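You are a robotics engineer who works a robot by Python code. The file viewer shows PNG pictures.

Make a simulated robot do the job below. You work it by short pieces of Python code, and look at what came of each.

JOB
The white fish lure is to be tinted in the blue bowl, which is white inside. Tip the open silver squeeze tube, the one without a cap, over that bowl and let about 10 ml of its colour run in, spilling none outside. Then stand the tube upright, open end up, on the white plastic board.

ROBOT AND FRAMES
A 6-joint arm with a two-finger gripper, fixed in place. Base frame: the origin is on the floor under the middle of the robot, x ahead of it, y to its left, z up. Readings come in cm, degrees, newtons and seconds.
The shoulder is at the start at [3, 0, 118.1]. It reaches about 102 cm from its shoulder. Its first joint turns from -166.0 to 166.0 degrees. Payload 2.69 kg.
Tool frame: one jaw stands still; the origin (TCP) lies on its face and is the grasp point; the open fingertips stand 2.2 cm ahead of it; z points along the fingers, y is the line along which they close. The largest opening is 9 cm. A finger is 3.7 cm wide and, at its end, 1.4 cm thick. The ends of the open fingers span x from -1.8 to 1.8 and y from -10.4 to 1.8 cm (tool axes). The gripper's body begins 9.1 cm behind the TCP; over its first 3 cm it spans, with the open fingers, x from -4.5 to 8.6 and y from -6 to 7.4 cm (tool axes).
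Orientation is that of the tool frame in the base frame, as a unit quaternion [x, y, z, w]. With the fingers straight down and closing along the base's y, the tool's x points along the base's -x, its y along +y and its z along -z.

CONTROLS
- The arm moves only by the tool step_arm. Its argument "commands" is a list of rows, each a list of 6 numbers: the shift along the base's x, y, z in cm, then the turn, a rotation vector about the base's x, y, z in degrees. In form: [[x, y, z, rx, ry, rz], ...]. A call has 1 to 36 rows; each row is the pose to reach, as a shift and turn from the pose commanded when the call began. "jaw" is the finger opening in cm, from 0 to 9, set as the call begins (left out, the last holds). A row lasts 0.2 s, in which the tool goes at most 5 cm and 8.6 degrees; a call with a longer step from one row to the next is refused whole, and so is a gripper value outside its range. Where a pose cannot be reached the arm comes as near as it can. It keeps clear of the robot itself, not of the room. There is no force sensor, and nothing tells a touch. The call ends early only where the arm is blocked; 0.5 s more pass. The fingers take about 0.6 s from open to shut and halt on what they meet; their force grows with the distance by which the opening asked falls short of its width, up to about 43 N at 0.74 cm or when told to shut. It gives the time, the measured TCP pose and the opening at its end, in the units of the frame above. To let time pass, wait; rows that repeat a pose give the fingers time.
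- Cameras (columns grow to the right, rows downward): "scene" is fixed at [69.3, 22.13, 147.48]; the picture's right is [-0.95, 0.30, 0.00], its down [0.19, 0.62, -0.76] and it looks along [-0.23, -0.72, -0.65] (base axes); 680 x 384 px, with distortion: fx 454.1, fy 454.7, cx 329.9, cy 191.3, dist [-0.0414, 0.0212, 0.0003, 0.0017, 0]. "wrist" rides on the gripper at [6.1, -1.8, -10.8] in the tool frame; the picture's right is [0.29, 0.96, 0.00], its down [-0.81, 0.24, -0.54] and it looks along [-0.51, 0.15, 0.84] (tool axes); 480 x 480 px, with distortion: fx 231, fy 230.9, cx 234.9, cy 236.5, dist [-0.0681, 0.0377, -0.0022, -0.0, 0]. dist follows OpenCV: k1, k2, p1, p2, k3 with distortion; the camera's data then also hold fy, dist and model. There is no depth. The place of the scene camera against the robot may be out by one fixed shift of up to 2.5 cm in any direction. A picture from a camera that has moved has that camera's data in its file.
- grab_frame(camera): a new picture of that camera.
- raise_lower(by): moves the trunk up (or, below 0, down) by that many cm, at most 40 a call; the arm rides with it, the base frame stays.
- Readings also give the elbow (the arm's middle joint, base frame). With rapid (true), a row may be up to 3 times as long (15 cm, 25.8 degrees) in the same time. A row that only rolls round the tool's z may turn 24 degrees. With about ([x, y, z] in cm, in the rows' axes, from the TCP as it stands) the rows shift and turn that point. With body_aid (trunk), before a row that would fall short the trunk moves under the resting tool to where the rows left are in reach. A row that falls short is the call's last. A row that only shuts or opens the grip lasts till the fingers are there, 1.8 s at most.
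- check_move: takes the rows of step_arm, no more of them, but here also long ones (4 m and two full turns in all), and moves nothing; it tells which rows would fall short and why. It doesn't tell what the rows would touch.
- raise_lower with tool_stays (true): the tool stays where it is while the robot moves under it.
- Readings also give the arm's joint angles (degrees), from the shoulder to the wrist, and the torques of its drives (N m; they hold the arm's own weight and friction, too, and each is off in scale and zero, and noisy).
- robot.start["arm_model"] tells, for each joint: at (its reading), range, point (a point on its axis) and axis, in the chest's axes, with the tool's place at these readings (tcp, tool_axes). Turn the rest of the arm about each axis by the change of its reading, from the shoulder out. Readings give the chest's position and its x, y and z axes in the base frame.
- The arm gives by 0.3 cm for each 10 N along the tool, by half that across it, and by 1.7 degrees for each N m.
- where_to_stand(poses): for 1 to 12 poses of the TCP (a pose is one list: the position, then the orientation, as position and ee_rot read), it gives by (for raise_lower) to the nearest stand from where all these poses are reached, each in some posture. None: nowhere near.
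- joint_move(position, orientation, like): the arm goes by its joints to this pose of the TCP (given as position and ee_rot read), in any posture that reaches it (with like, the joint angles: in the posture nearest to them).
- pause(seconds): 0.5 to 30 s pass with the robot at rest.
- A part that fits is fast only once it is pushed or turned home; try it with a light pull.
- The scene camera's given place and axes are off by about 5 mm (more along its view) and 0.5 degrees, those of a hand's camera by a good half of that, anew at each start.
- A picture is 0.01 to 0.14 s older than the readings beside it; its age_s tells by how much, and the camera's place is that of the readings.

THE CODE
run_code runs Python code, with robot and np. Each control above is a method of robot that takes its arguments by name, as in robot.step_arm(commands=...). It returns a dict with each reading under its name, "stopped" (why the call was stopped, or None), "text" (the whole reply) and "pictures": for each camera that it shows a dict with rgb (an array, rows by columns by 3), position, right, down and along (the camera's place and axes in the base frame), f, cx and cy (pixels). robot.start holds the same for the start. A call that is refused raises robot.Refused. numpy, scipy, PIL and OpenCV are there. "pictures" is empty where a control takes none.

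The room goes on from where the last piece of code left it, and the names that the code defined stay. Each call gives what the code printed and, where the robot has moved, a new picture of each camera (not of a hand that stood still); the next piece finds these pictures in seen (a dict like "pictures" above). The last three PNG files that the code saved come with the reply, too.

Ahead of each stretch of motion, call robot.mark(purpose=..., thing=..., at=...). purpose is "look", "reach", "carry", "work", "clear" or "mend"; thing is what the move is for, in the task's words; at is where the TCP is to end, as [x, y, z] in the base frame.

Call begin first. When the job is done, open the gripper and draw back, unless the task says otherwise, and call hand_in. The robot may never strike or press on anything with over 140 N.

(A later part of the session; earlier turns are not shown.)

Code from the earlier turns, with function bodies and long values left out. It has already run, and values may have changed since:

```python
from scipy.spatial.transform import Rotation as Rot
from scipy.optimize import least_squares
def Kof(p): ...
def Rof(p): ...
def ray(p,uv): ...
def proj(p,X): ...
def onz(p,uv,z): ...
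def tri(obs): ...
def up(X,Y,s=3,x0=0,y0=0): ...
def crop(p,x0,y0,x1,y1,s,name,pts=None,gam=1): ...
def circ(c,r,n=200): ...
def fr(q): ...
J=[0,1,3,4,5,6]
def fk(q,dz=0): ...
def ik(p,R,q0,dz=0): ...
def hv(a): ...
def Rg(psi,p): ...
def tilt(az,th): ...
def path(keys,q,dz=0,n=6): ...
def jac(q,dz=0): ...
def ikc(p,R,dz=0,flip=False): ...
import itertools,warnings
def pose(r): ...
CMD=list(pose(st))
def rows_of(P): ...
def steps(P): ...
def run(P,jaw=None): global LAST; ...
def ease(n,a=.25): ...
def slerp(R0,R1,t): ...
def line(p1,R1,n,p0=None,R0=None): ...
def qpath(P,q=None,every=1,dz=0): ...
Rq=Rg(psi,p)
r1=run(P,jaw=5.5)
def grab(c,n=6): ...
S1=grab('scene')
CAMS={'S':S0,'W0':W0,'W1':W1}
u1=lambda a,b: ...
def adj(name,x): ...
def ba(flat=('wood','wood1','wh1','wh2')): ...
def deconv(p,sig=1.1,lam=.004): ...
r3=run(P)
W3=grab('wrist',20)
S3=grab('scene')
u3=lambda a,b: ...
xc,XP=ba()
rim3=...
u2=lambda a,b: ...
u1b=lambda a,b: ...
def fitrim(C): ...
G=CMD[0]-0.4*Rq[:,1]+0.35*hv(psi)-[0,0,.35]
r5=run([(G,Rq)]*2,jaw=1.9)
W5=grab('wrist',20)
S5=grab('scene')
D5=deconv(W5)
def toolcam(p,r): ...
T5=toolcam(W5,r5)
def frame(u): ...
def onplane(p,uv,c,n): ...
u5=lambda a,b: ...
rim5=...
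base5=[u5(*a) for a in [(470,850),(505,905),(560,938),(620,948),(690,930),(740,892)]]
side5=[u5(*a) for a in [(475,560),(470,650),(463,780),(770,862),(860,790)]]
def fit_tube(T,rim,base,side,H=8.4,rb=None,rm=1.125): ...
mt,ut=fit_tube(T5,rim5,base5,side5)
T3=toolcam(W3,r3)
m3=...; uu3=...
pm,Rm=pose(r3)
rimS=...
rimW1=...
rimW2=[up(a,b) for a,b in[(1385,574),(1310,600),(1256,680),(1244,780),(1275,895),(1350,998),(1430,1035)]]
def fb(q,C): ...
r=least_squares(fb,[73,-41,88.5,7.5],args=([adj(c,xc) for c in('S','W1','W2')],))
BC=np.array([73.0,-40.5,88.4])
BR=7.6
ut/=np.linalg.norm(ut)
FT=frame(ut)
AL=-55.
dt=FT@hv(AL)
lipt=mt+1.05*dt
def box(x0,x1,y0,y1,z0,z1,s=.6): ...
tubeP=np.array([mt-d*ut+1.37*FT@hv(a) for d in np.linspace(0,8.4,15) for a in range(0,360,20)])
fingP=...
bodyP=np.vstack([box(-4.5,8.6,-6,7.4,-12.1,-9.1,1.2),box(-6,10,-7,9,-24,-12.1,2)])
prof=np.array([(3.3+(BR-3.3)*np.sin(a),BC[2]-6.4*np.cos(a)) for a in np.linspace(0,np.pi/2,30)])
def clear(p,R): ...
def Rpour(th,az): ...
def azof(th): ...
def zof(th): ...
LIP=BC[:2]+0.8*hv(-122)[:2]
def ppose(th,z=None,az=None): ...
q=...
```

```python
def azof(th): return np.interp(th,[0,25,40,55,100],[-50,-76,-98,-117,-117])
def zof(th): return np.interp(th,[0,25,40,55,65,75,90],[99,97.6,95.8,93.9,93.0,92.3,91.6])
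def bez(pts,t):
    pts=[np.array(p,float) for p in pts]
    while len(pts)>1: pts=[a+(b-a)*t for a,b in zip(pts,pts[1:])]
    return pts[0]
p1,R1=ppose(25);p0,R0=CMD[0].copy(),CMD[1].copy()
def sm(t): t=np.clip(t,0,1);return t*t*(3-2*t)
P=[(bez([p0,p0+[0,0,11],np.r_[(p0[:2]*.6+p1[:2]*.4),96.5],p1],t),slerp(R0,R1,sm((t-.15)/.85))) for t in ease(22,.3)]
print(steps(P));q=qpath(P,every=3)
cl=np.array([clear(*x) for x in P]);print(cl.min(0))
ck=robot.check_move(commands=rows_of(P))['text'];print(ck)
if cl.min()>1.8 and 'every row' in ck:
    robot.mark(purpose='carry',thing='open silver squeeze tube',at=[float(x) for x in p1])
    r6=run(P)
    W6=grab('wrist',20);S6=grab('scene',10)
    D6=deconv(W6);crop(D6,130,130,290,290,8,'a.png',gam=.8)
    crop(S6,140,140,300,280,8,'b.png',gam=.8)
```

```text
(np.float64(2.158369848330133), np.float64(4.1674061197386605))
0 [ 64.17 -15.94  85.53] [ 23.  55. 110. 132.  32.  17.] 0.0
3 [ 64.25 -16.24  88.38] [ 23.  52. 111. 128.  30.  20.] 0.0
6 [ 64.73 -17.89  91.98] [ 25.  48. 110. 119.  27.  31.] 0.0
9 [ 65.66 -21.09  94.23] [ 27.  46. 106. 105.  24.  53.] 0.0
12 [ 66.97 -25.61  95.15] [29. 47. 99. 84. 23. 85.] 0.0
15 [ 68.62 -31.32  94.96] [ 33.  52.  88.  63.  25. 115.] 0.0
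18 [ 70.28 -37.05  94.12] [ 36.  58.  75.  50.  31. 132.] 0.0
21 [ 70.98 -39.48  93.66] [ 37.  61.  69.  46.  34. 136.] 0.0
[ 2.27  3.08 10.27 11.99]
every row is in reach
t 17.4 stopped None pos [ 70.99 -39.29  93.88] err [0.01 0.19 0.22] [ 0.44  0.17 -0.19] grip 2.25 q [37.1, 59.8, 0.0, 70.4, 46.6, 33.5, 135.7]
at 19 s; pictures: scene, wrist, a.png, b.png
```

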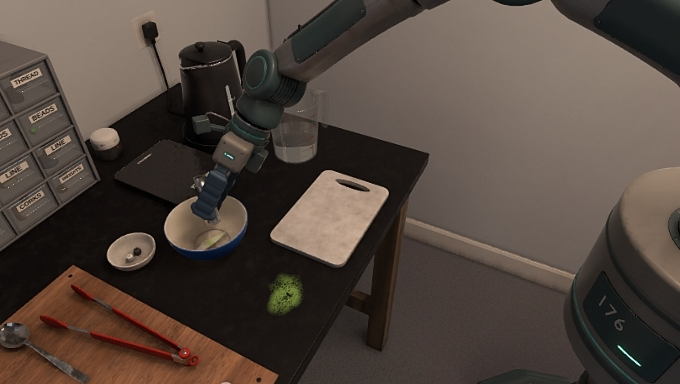

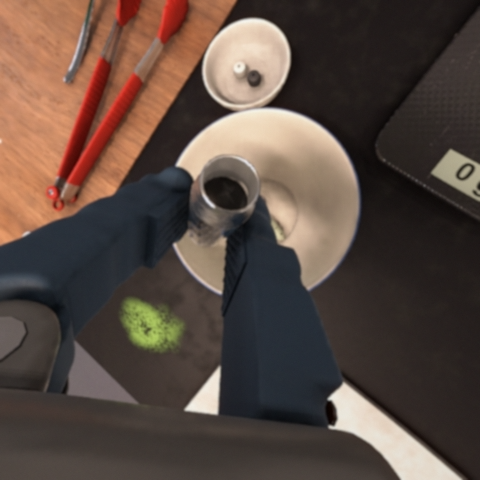

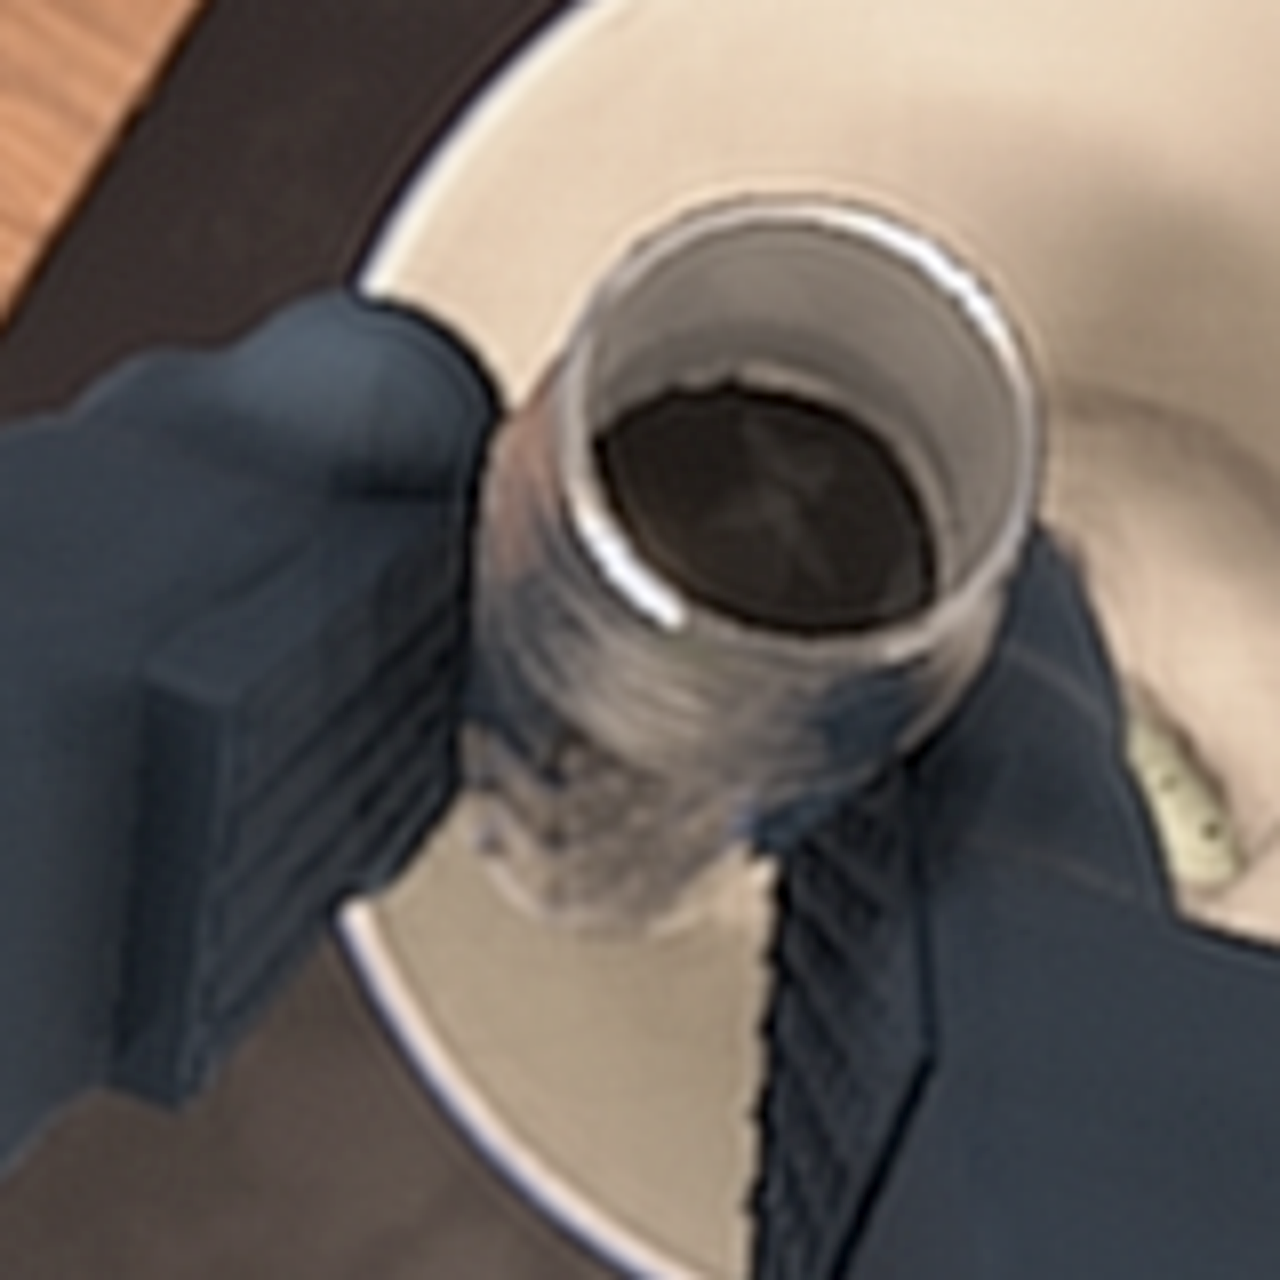

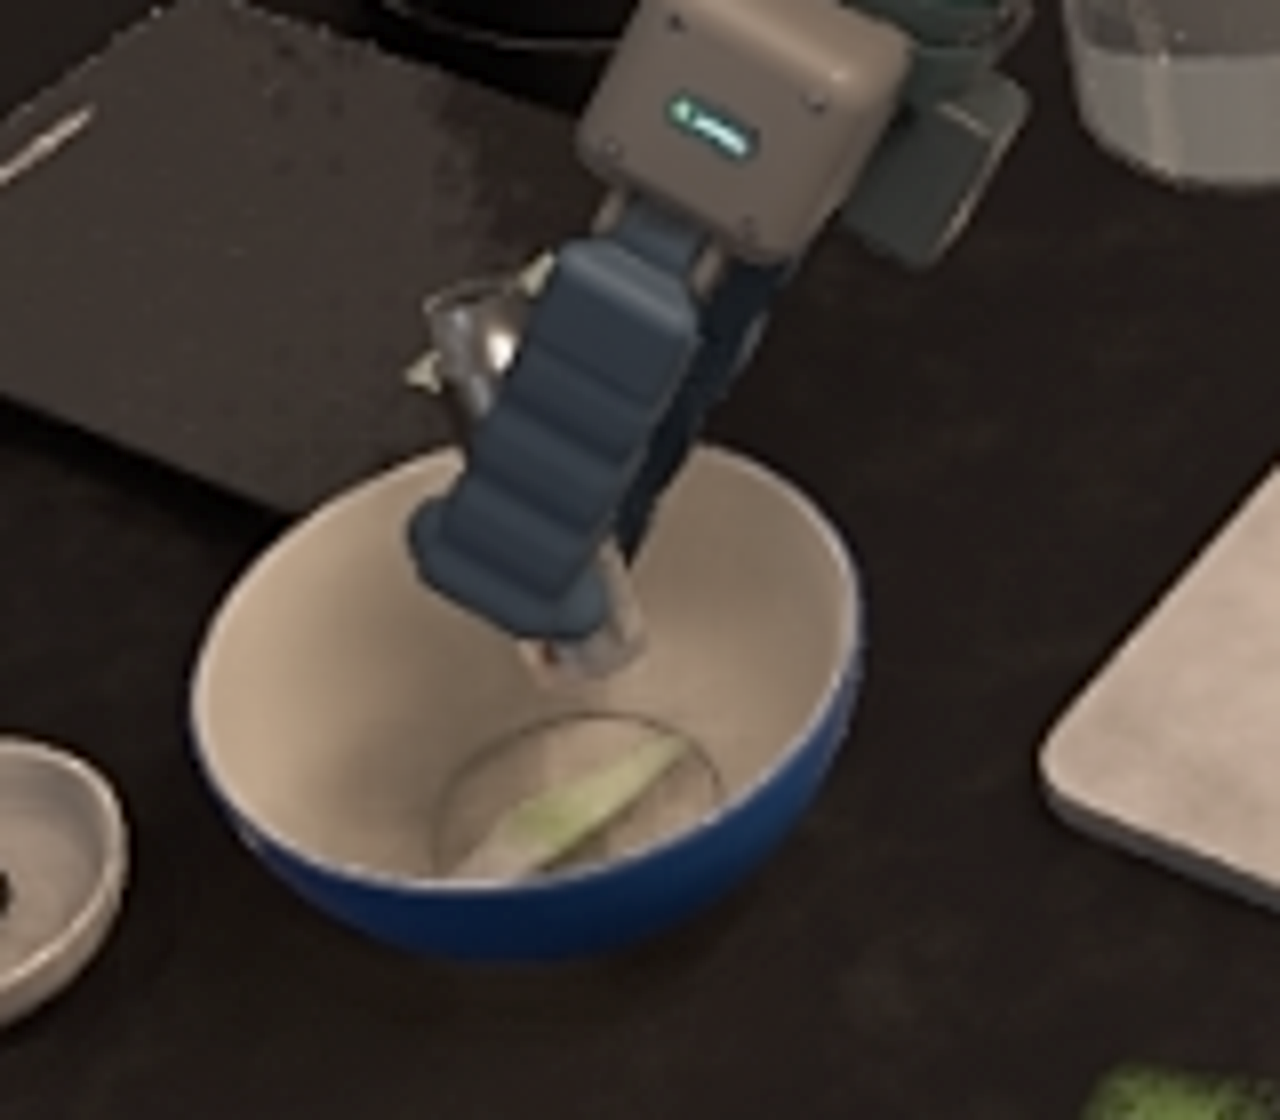

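```python
W6=grab('wrist',20);S6=grab('scene',30);D6=deconv(W6)
crop(D6,165,95,375,305,6,'a.png',gam=1)
crop(S6,185,215,245,265,20,'b.png',gam=1)
crop(D6,195,150,265,220,16,'c.png',gam=.5)
```

```text
at 22 s; pictures: a.png, b.png, c.png
```

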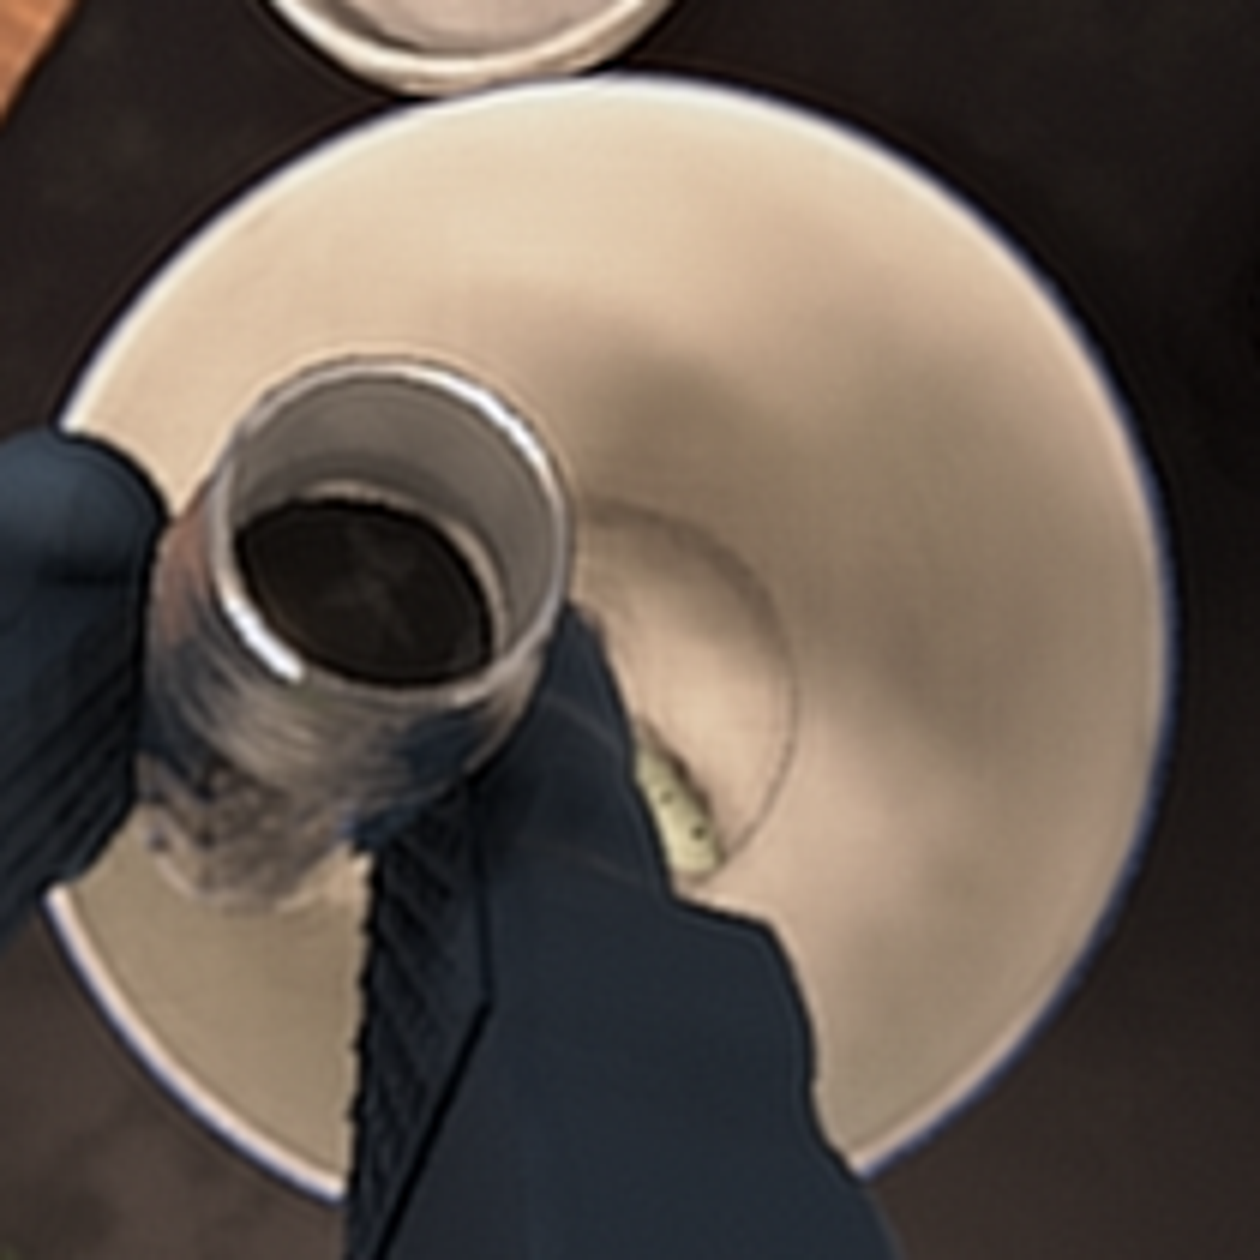

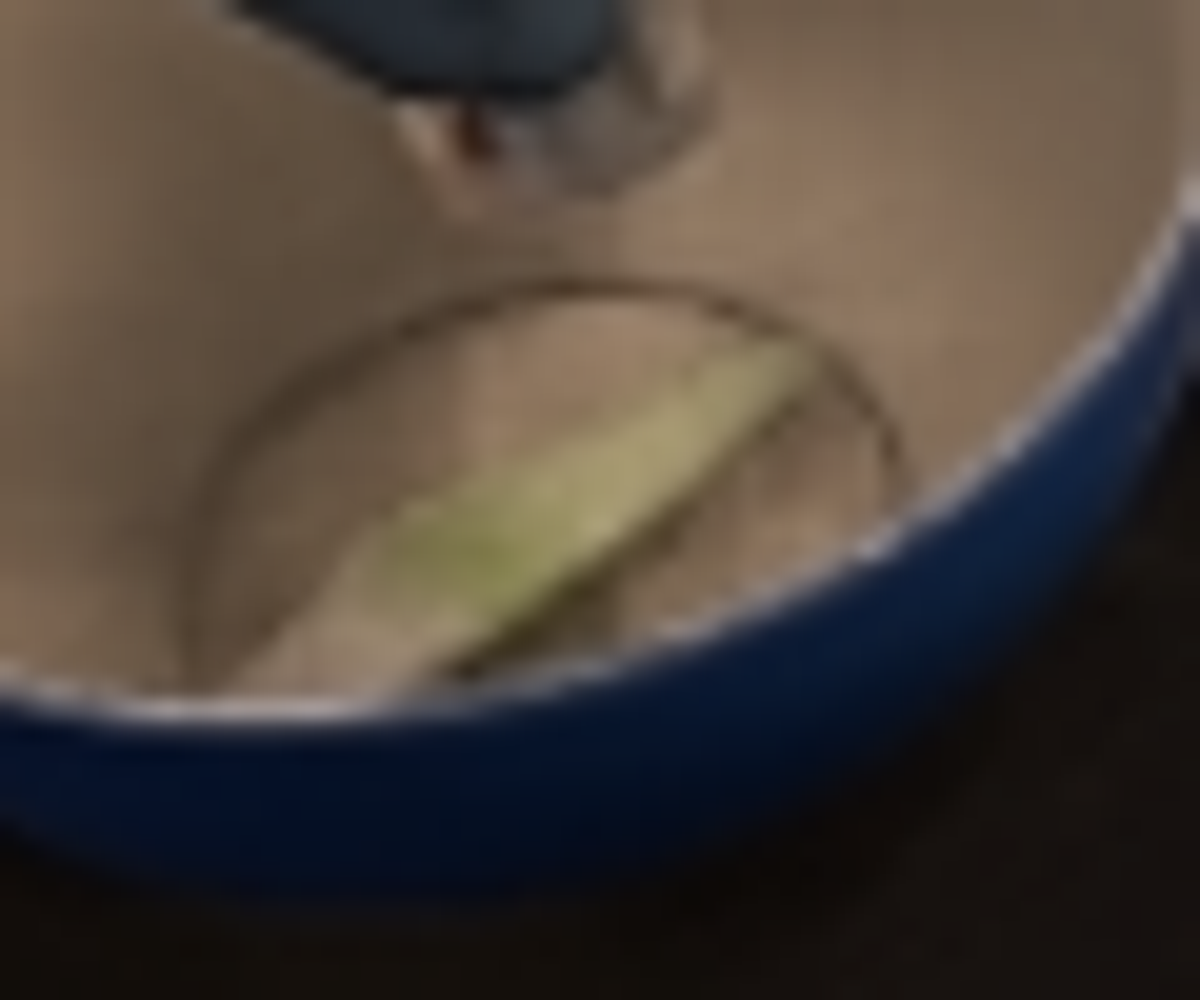

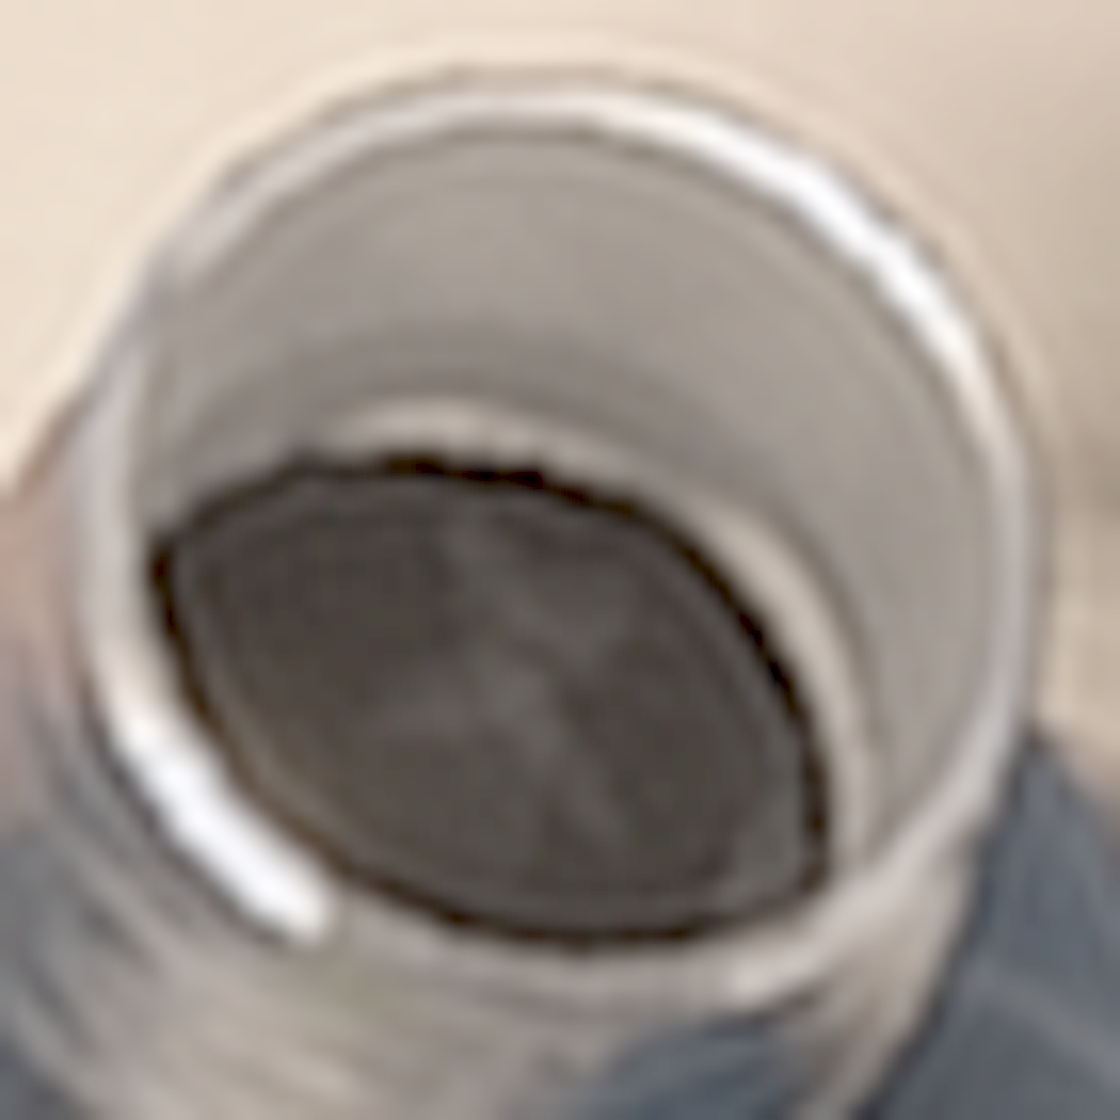

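```python
CAMS['W6']=W6
u6=lambda a,b:up(a,b,6,165,95)
rimW6=[u6(*a) for a in[(62,425),(180,228),(400,103),(620,70),(850,118),(1050,275),(1160,500),(1176,680),(1120,920),(1000,1080),(870,1180),(335,1205),(170,1085),(47,905)]]
ringW6=[u6(*a) for a in[(600,505),(680,522),(745,570),(785,640),(797,710),(785,780),(750,835)]]
ringS=[up(a,b,20,185,215) for a,b in[(188,640),(190,560),(225,480),(300,395),(400,335),(500,298),(600,285),(700,297),(790,335),(860,400),(898,460)]]
ringW1=[up(a,b,8,350,120) for a,b in[(400,595),(460,650),(505,730),(516,810),(495,890),(445,937)]]
CS=adj('S',xc)
def fitbowl(p,rim,ring,zr=88.4):
    X=np.array([onz(p,uv,zr) for uv in rim]);r=least_squares(lambda c:np.hypot(X[:,0]-c[0],X[:,1]-c[1])-c[2],[73,-40,7.5]);c=r.x
    def f(q):
        X=np.array([onz(p,uv,q[0]) for uv in ring]);return np.hypot(X[:,0]-c[0],X[:,1]-c[1])-q[1]
    r2=least_squares(f,[82.5,3.3]);print('rim',c,np.abs(r.fun).max(),'ring z,r',r2.x,r2.fun);return c,r2.x
cS,gS=fitbowl(CS,rimS,ringS);c6,g6=fitbowl(adj('W6',xc),rimW6,ringW6);fitbowl(adj('W1',xc),rimW1,ringW1)
def Vtube(th,rb=1.27,rm=1.03,hn=1.5,H=8.2,head=0):
    z=np.linspace(0,H,2000);r=np.where(z<H-hn,rb,rb+(rm-rb)*(z-H+hn)/hn);t=np.radians(th)
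    x0=np.clip((rm-((H-z)*np.cos(t)+head)/np.sin(t))/r,-1,1)
    return float(np.sum(r*r*(np.arccos(x0)-x0*np.sqrt(1-x0*x0)))*H/2000)
for th in(1,45,55,60,64,68,70,72,74,76,78,80,82,84,86,88,90): print(th,round(Vtube(th),1),round(Vtube(th,head=.1),1),round(Vtube(th,rb=1.2,rm=1.),1),round(Vtube(th,rb=1.27,rm=1.27),1))
```

```text
rim [ 73.05 -40.49   7.59] 0.09704571935970385 ring z,r [82.57  3.4 ] [-0.04 -0.07 -0.08 -0.04 -0.03  0.04  0.07  0.04  0.01  0.    0.11]
rim [ 73.14 -40.18   7.62] 0.16052284931128913 ring z,r [81.66  3.59] [-0.01  0.01  0.   -0.02 -0.    0.03 -0.02]
rim [ 73.02 -40.35   7.55] 0.1322491562783581 ring z,r [82.23  3.74] [-0.1  -0.09  0.03  0.07  0.09 -0.01]
1 40.1 40.2 36.0 41.4
45 35.8 36.4 32.2 35.1
55 33.7 34.4 30.3 32.4
60 32.1 33.0 28.9 30.4
64 30.4 31.5 27.5 28.4
68 28.2 29.4 25.6 25.6
70 26.8 28.1 24.4 23.9
72 25.1 26.6 22.9 21.7
74 23.0 24.6 21.0 19.2
76 20.3 22.2 18.7 16.3
78 17.5 19.4 16.1 13.4
80 14.5 16.4 13.3 10.5
82 11.6 13.5 10.5 7.7
84 8.8 10.6 7.9 5.2
86 6.1 7.8 5.4 2.9
88 3.8 5.3 3.1 1.0
90 1.8 3.0 1.3 0.0
at 22 s; pictures: none, as the robot has not moved
```

```python
TH=25.
def tiltmeas(r): return float(np.degrees(np.arccos((pose(r)[1]@ut)[2])))
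def tip(th,n,lin=False):
    global TH
    P=[ppose(TH+(th-TH)*t) for t in (np.arange(1,n+1)/n if lin else ease(n))]
    assert min(clear(*x).min() for x in P)>1.2
    r=run(P);TH=th;pm,Rm=pose(r);print('tilt',round(tiltmeas(r),2),'lip',pm+Rm@lipt);return r
P=[ppose(25+33*t) for t in ease(12)];qpath(P,every=2);print(steps(P),np.array([clear(*x) for x in P]).min(0))
robot.mark(purpose='work',thing='colour from the open silver squeeze tube into the blue bowl',at=[float(x) for x in ppose(76)[0]])
r7=tip(58,12)
W7=grab('wrist',8);S7=grab('scene',6)
D7=deconv(W7,lam=.008);crop(D7,170,110,370,290,6,'a.png',gam=.8)
crop(S7,140,140,300,280,8,'b.png',gam=.8)
```

```text
0 [ 71.01 -39.38  93.58] [ 37.  61.  69.  46.  33. 137.] 0.0
2 [ 71.25 -38.81  93.13] [ 37.  61.  69.  47.  33. 147.] 0.0
4 [ 71.72 -38.21  92.64] [ 36.  62.  70.  50.  32. 157.] 0.0
6 [ 72.28 -37.74  92.16] [ 36.  62.  71.  55.  31. 162.] 0.0
8 [ 72.92 -37.43  91.71] [ 36.  63.  72.  64.  29. 165.] 0.0
10 [ 73.3  -37.26  91.45] [ 36.  63.  72.  71.  30. 164.] 0.0
11 [ 73.32 -37.23  91.43] [ 36.  64.  72.  72.  31. 164.] 0.0
(np.float64(0.4564026317899675), np.float64(5.964962511577597)) [1.43 2.45 5.57 7.6 ]
t 25.0 stopped None pos [ 73.42 -37.19  91.67] err [0.1  0.04 0.24] [ 0.28 -0.06  0.31] grip 2.25 q [36.4, 62.7, 0.0, 73.0, 72.2, 31.4, 162.9]
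tilt 58.27 lip [ 72.7  -41.15  93.85]
at 26 s; pictures: scene, wrist, a.png, b.png
```

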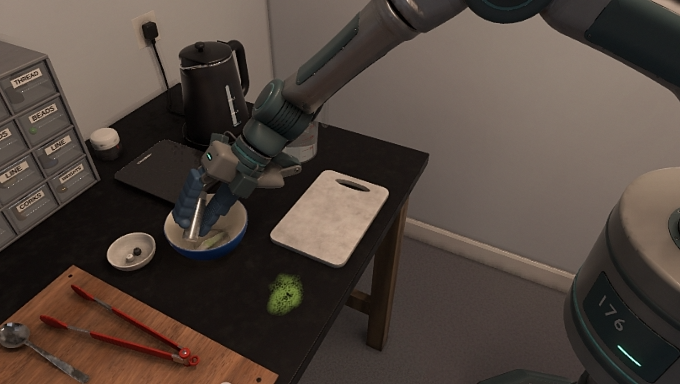

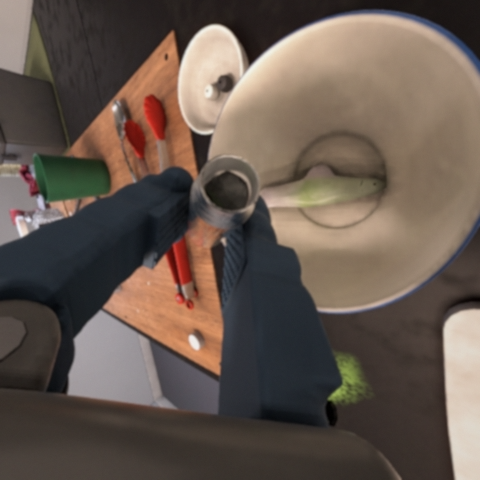

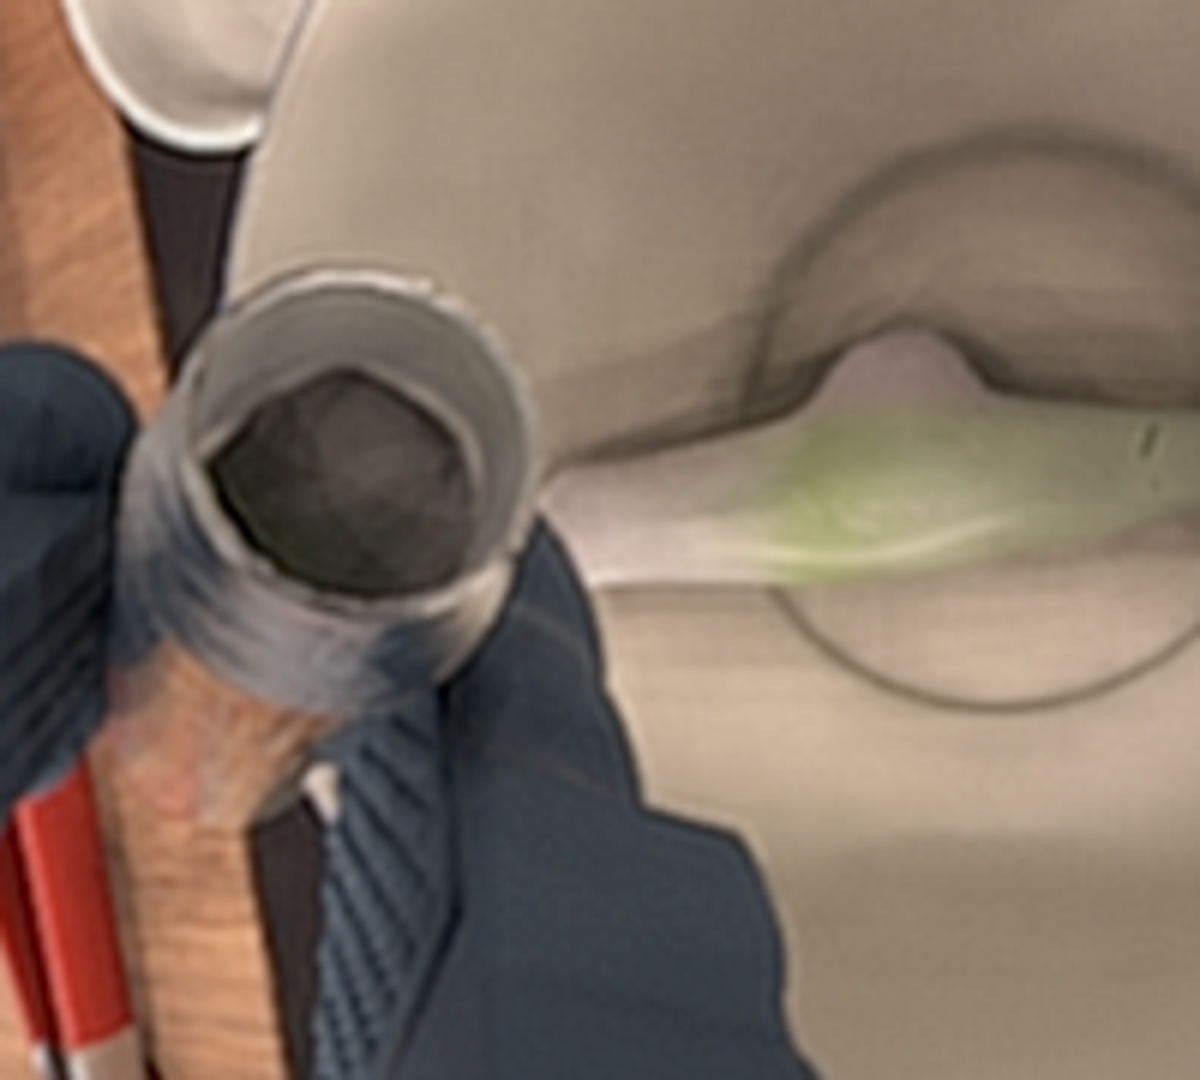

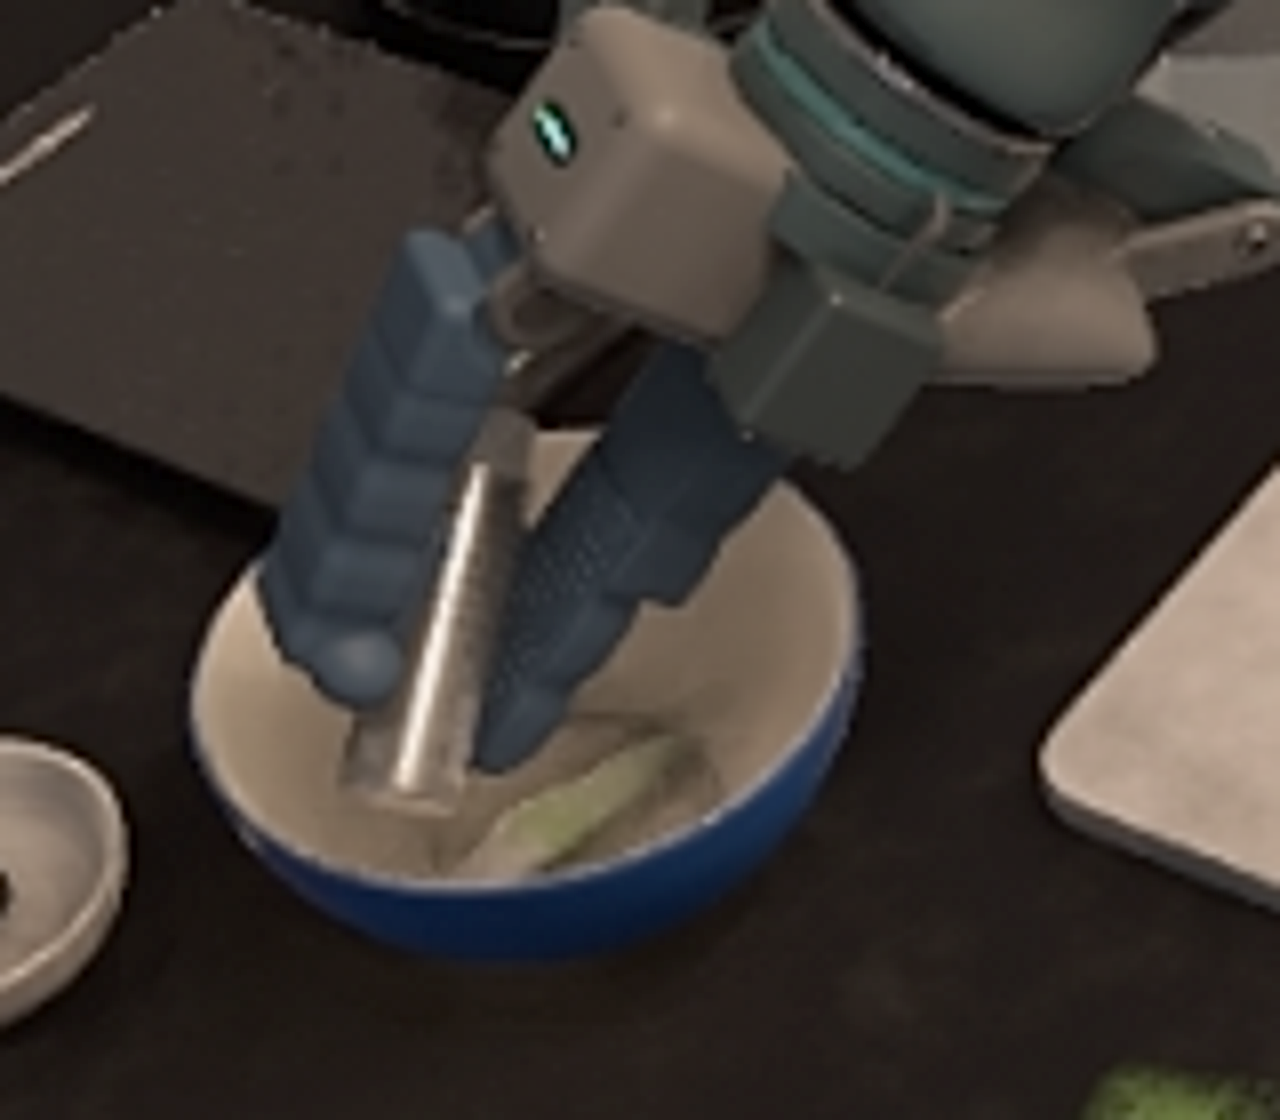

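```python
def look(n=6):
    Wn=grab('wrist',n);Sn=grab('scene',4)
    crop(deconv(Wn,lam=.01),185,100,425,260,6,'a.png',gam=.8)
    crop(Sn,155,180,255,270,10,'b.png',gam=.7)
    return Wn,Sn
r8=tip(66,5)
W8,S8=look()
```

```text
Traceback (most recent call last):
  File "code24", line 7, in <module>
    r8=tip(66,5)
  File "code23", line 7, in tip
    assert min(clear(*x).min() for x in P)>1.2
           ^^^^^^^^^^^^^^^^^^^^^^^^^^^^^^^^^^^
AssertionError
at 26 s; pictures: none, as the robot has not moved
```

```python
for th in (58,62,66,70,74,78,82,86,90): print(th,clear(*ppose(th)))
def scam(r):
    return toolcam(CS,r)
crop(S1,320,110,430,240,6,'a.png',gam=.6);crop(S3,275,190,385,320,6,'b.png',gam=.6);crop(S7,200,90,320,210,7,'c.png',gam=.6)
```

```text
58 [1.43 2.45 5.57 7.6 ]
62 [1.28 2.19 4.93 6.57]
66 [1.18 1.93 4.33 5.75]
70 [1.24 1.7  3.79 5.34]
74 [1.41 1.53 3.28 5.04]
78 [1.72 1.48 2.79 4.8 ]
82 [2.1  1.55 2.37 4.54]
86 [2.49 1.71 1.92 4.25]
90 [2.89 1.94 1.57 3.94]
at 26 s; pictures: a.png, b.png, c.png
```

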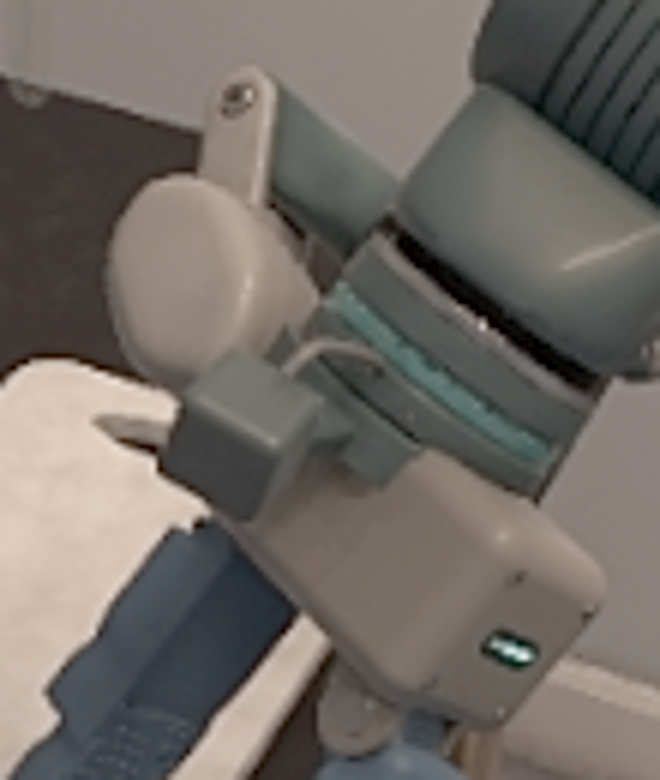

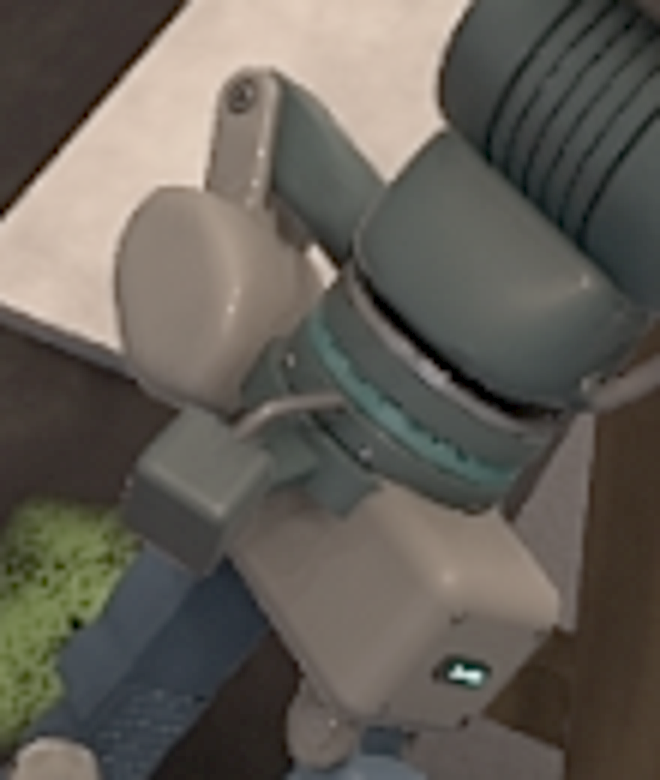

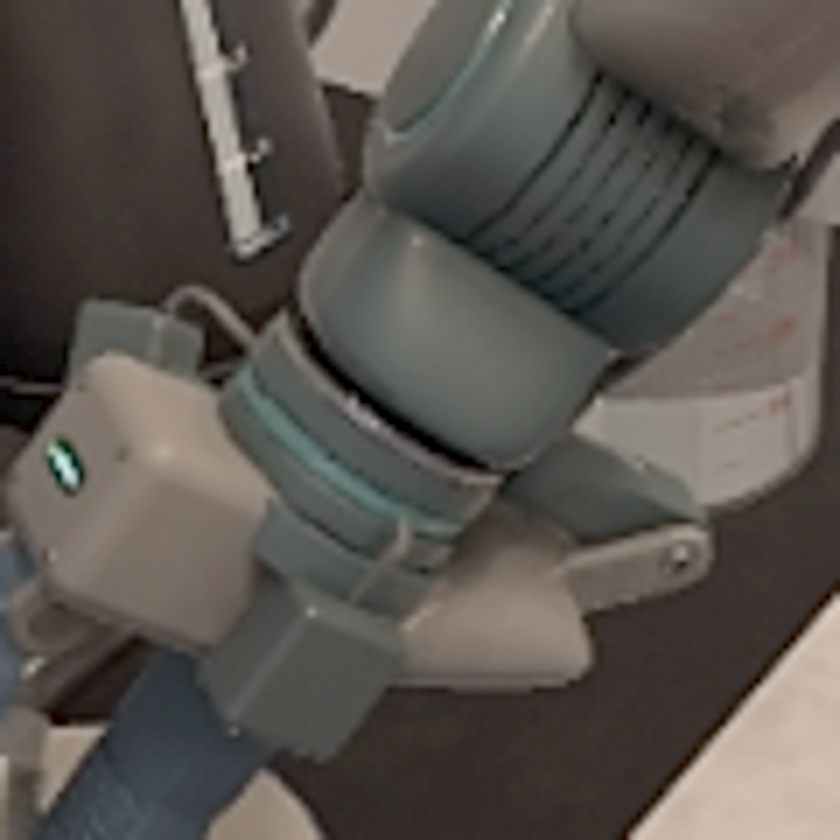

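```python
def f(v):
    a=np.array(v);b=a*[-1,1,1]
    return np.r_[proj(scam(r1),a)[0]-up(237,97,6,320,110),proj(scam(r3),a)[0]-up(240,93,6,275,190),proj(scam(r7),b)[0]-up(678,555,7,200,90)]
r=least_squares(f,[2,10,-18]);print(r.x,r.fun)
def f(v):
    a=np.array(v);b=a*[-1,1,1]
    return np.r_[proj(scam(r1),a)[0]-up(170,180,6,320,110),proj(scam(r3),a)[0]-up(165,190,6,275,190),proj(scam(r7),b)[0]-up(590,675,7,200,90)]
r_=least_squares(f,[2,10,-14]);print(r_.x,r_.fun)
brk=np.vstack([box(-2.5,2.5,5,r.x[1]+1.5,r.x[2]-2,r.x[2]+1.5,1),box(-6,6,4,r_.x[1]+1,r_.x[2]-2,r_.x[2]+3,1)])
for th in (58,66,74,82,90):
    pp,R=ppose(th);X=brk@R.T+pp
    print(th,X.min(0),X.max(0),'jug',np.hypot(X[:,0]-50.2,X[:,1]+65.5).min(),'bowl',np.hypot(*(X[:,:2]-BC[:2]).T).min())
```

```text
[  2.53   7.82 -16.96] [-0.28 -0.05 -0.19  0.54  0.39 -0.67]
[  5.6    5.04 -14.79] [-0.87  0.1  -1.36  1.74  1.36 -3.07]
58 [ 53.35 -45.77  95.73] [ 63.49 -33.14 101.78] jug 21.456607755993588 bowl 10.14065743145659
66 [ 53.05 -46.41  94.02] [ 63.29 -33.59 100.36] jug 20.73705421504921 bowl 10.420210158792717
74 [ 52.82 -46.96  92.25] [ 63.16 -33.97  99.25] jug 20.233938154628692 bowl 10.63941602083419
82 [ 52.64 -47.41  90.65] [ 63.1  -34.27  98.52] jug 19.956976954628125 bowl 10.786857314789678
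90 [ 52.54 -47.66  89.09] [ 63.12 -34.57  97.69] jug 19.88551270280235 bowl 10.855149651947288
at 26 s; pictures: none, as the robot has not moved
```

```python
def zof(th): return np.interp(th,[0,25,40,55,58,66,75,90],[99,97.6,95.8,93.9,93.63,93.2,92.5,91.8])
r8=tip(66,5)
W8,S8=look()
```

```text
t 28.4 stopped None pos [ 73.44 -36.94  91.62] err [0.   0.05 0.06] [0.37 0.05 0.16] grip 2.25 q [38.1, 64.6, 0.0, 71.5, 77.5, 38.2, 161.7]
tilt 66.31 lip [ 72.59 -41.14  93.24]
at 29 s; pictures: scene, wrist, a.png, b.png
```

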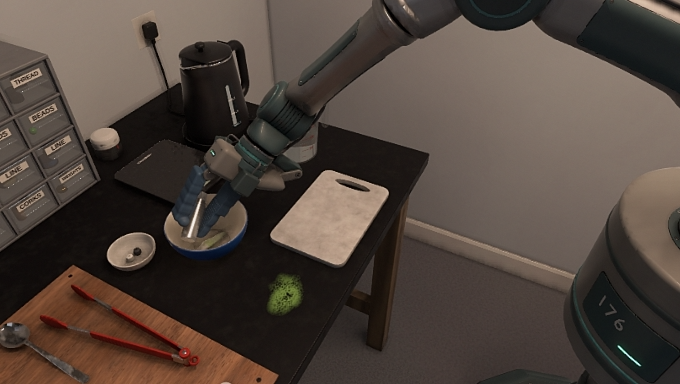

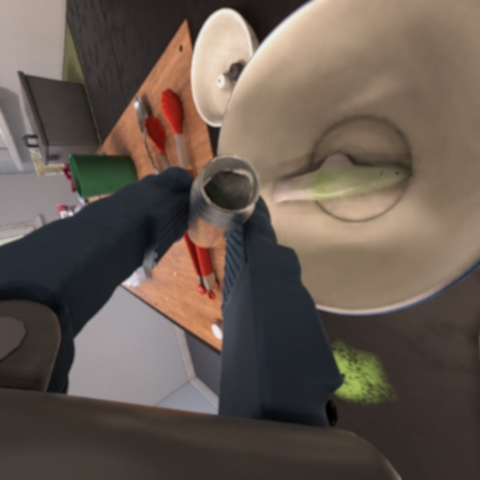

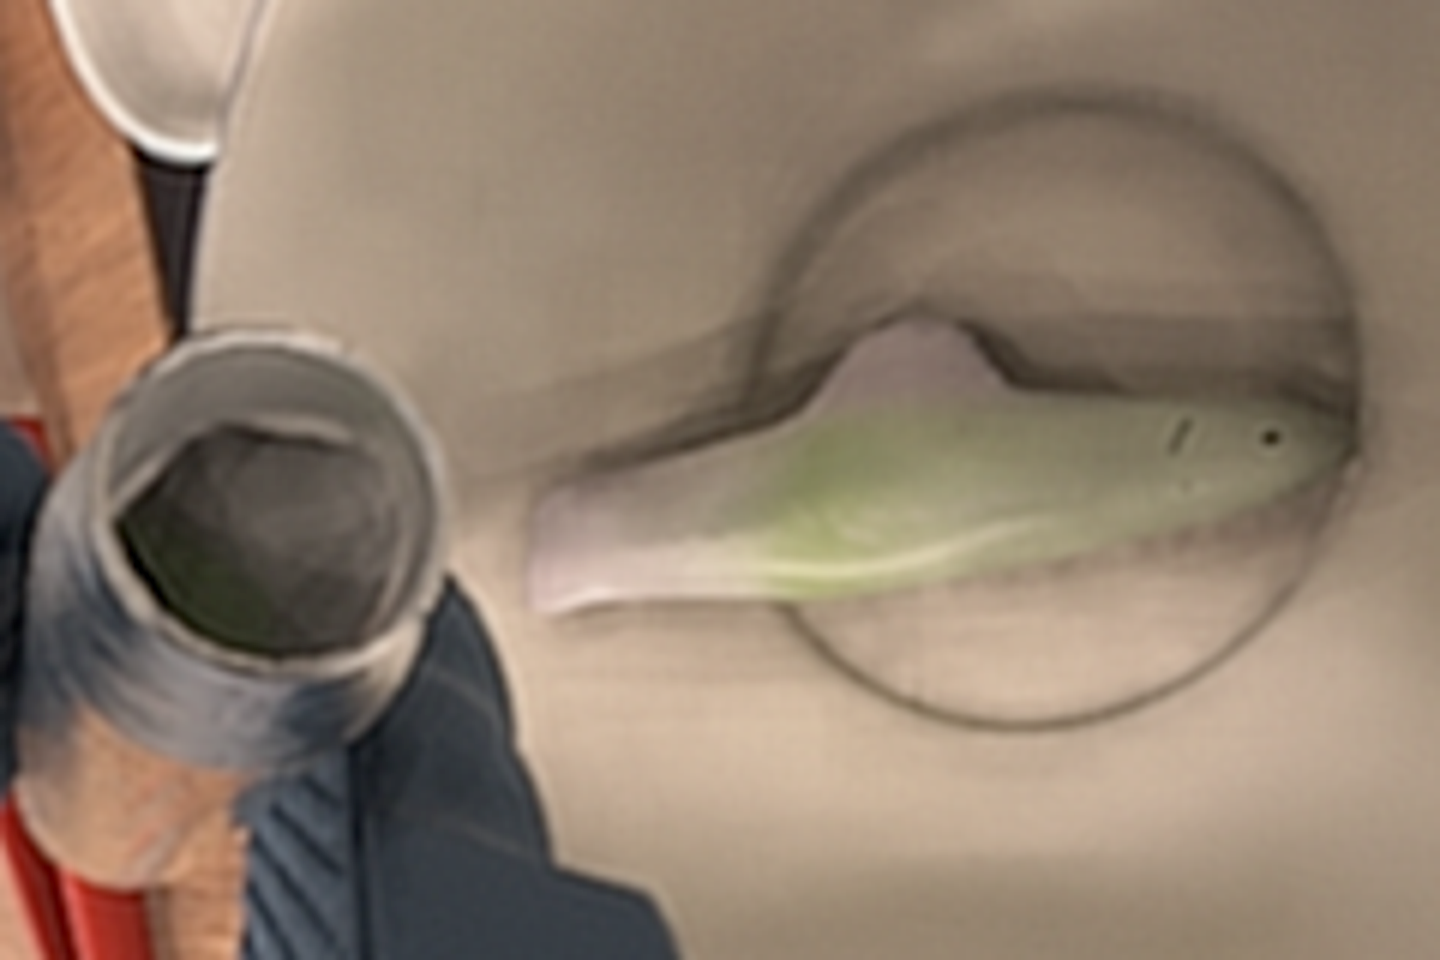

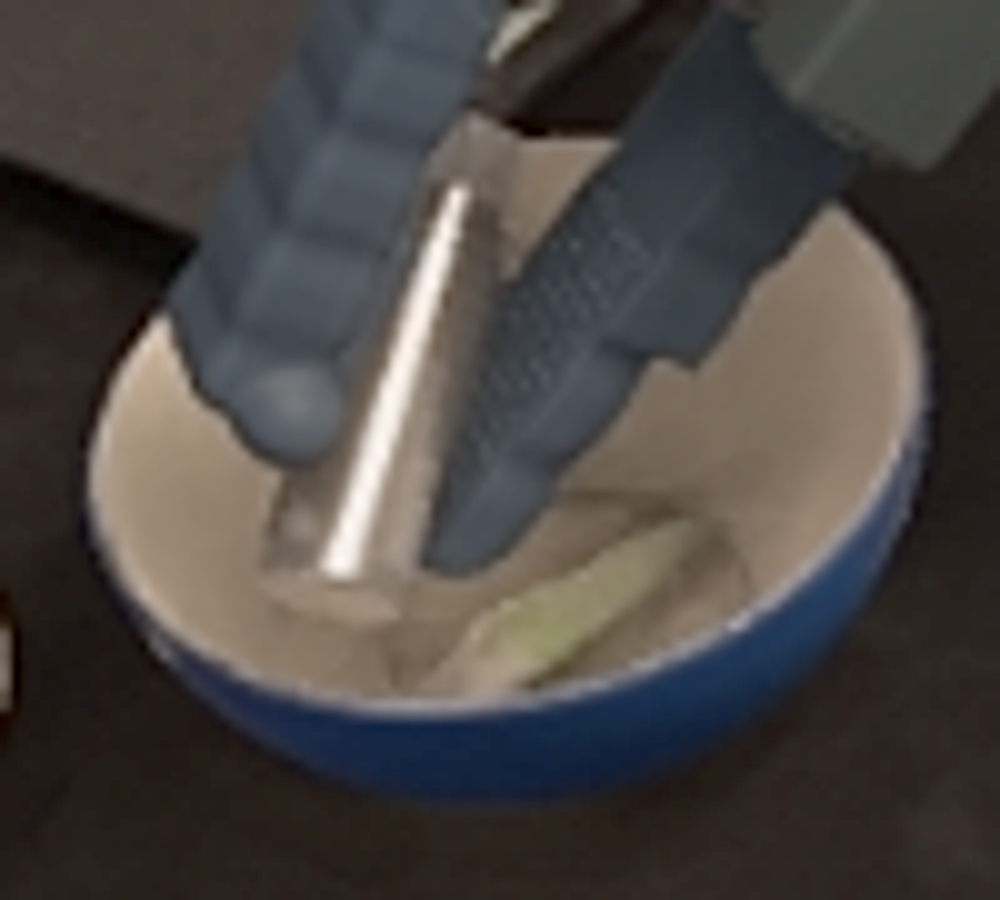

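```python
r9=tip(70,3)
W9,S9=look()
```

```text
t 31.8 stopped None pos [ 73.52 -36.83  91.67] err [0.04 0.07 0.13] [ 0.1  -0.21  0.11] grip 2.25 q [38.9, 65.7, 0.0, 70.9, 80.4, 41.5, 160.8]
tilt 70.18 lip [ 72.61 -41.11  93.01]
at 32 s; pictures: scene, wrist, a.png, b.png
```

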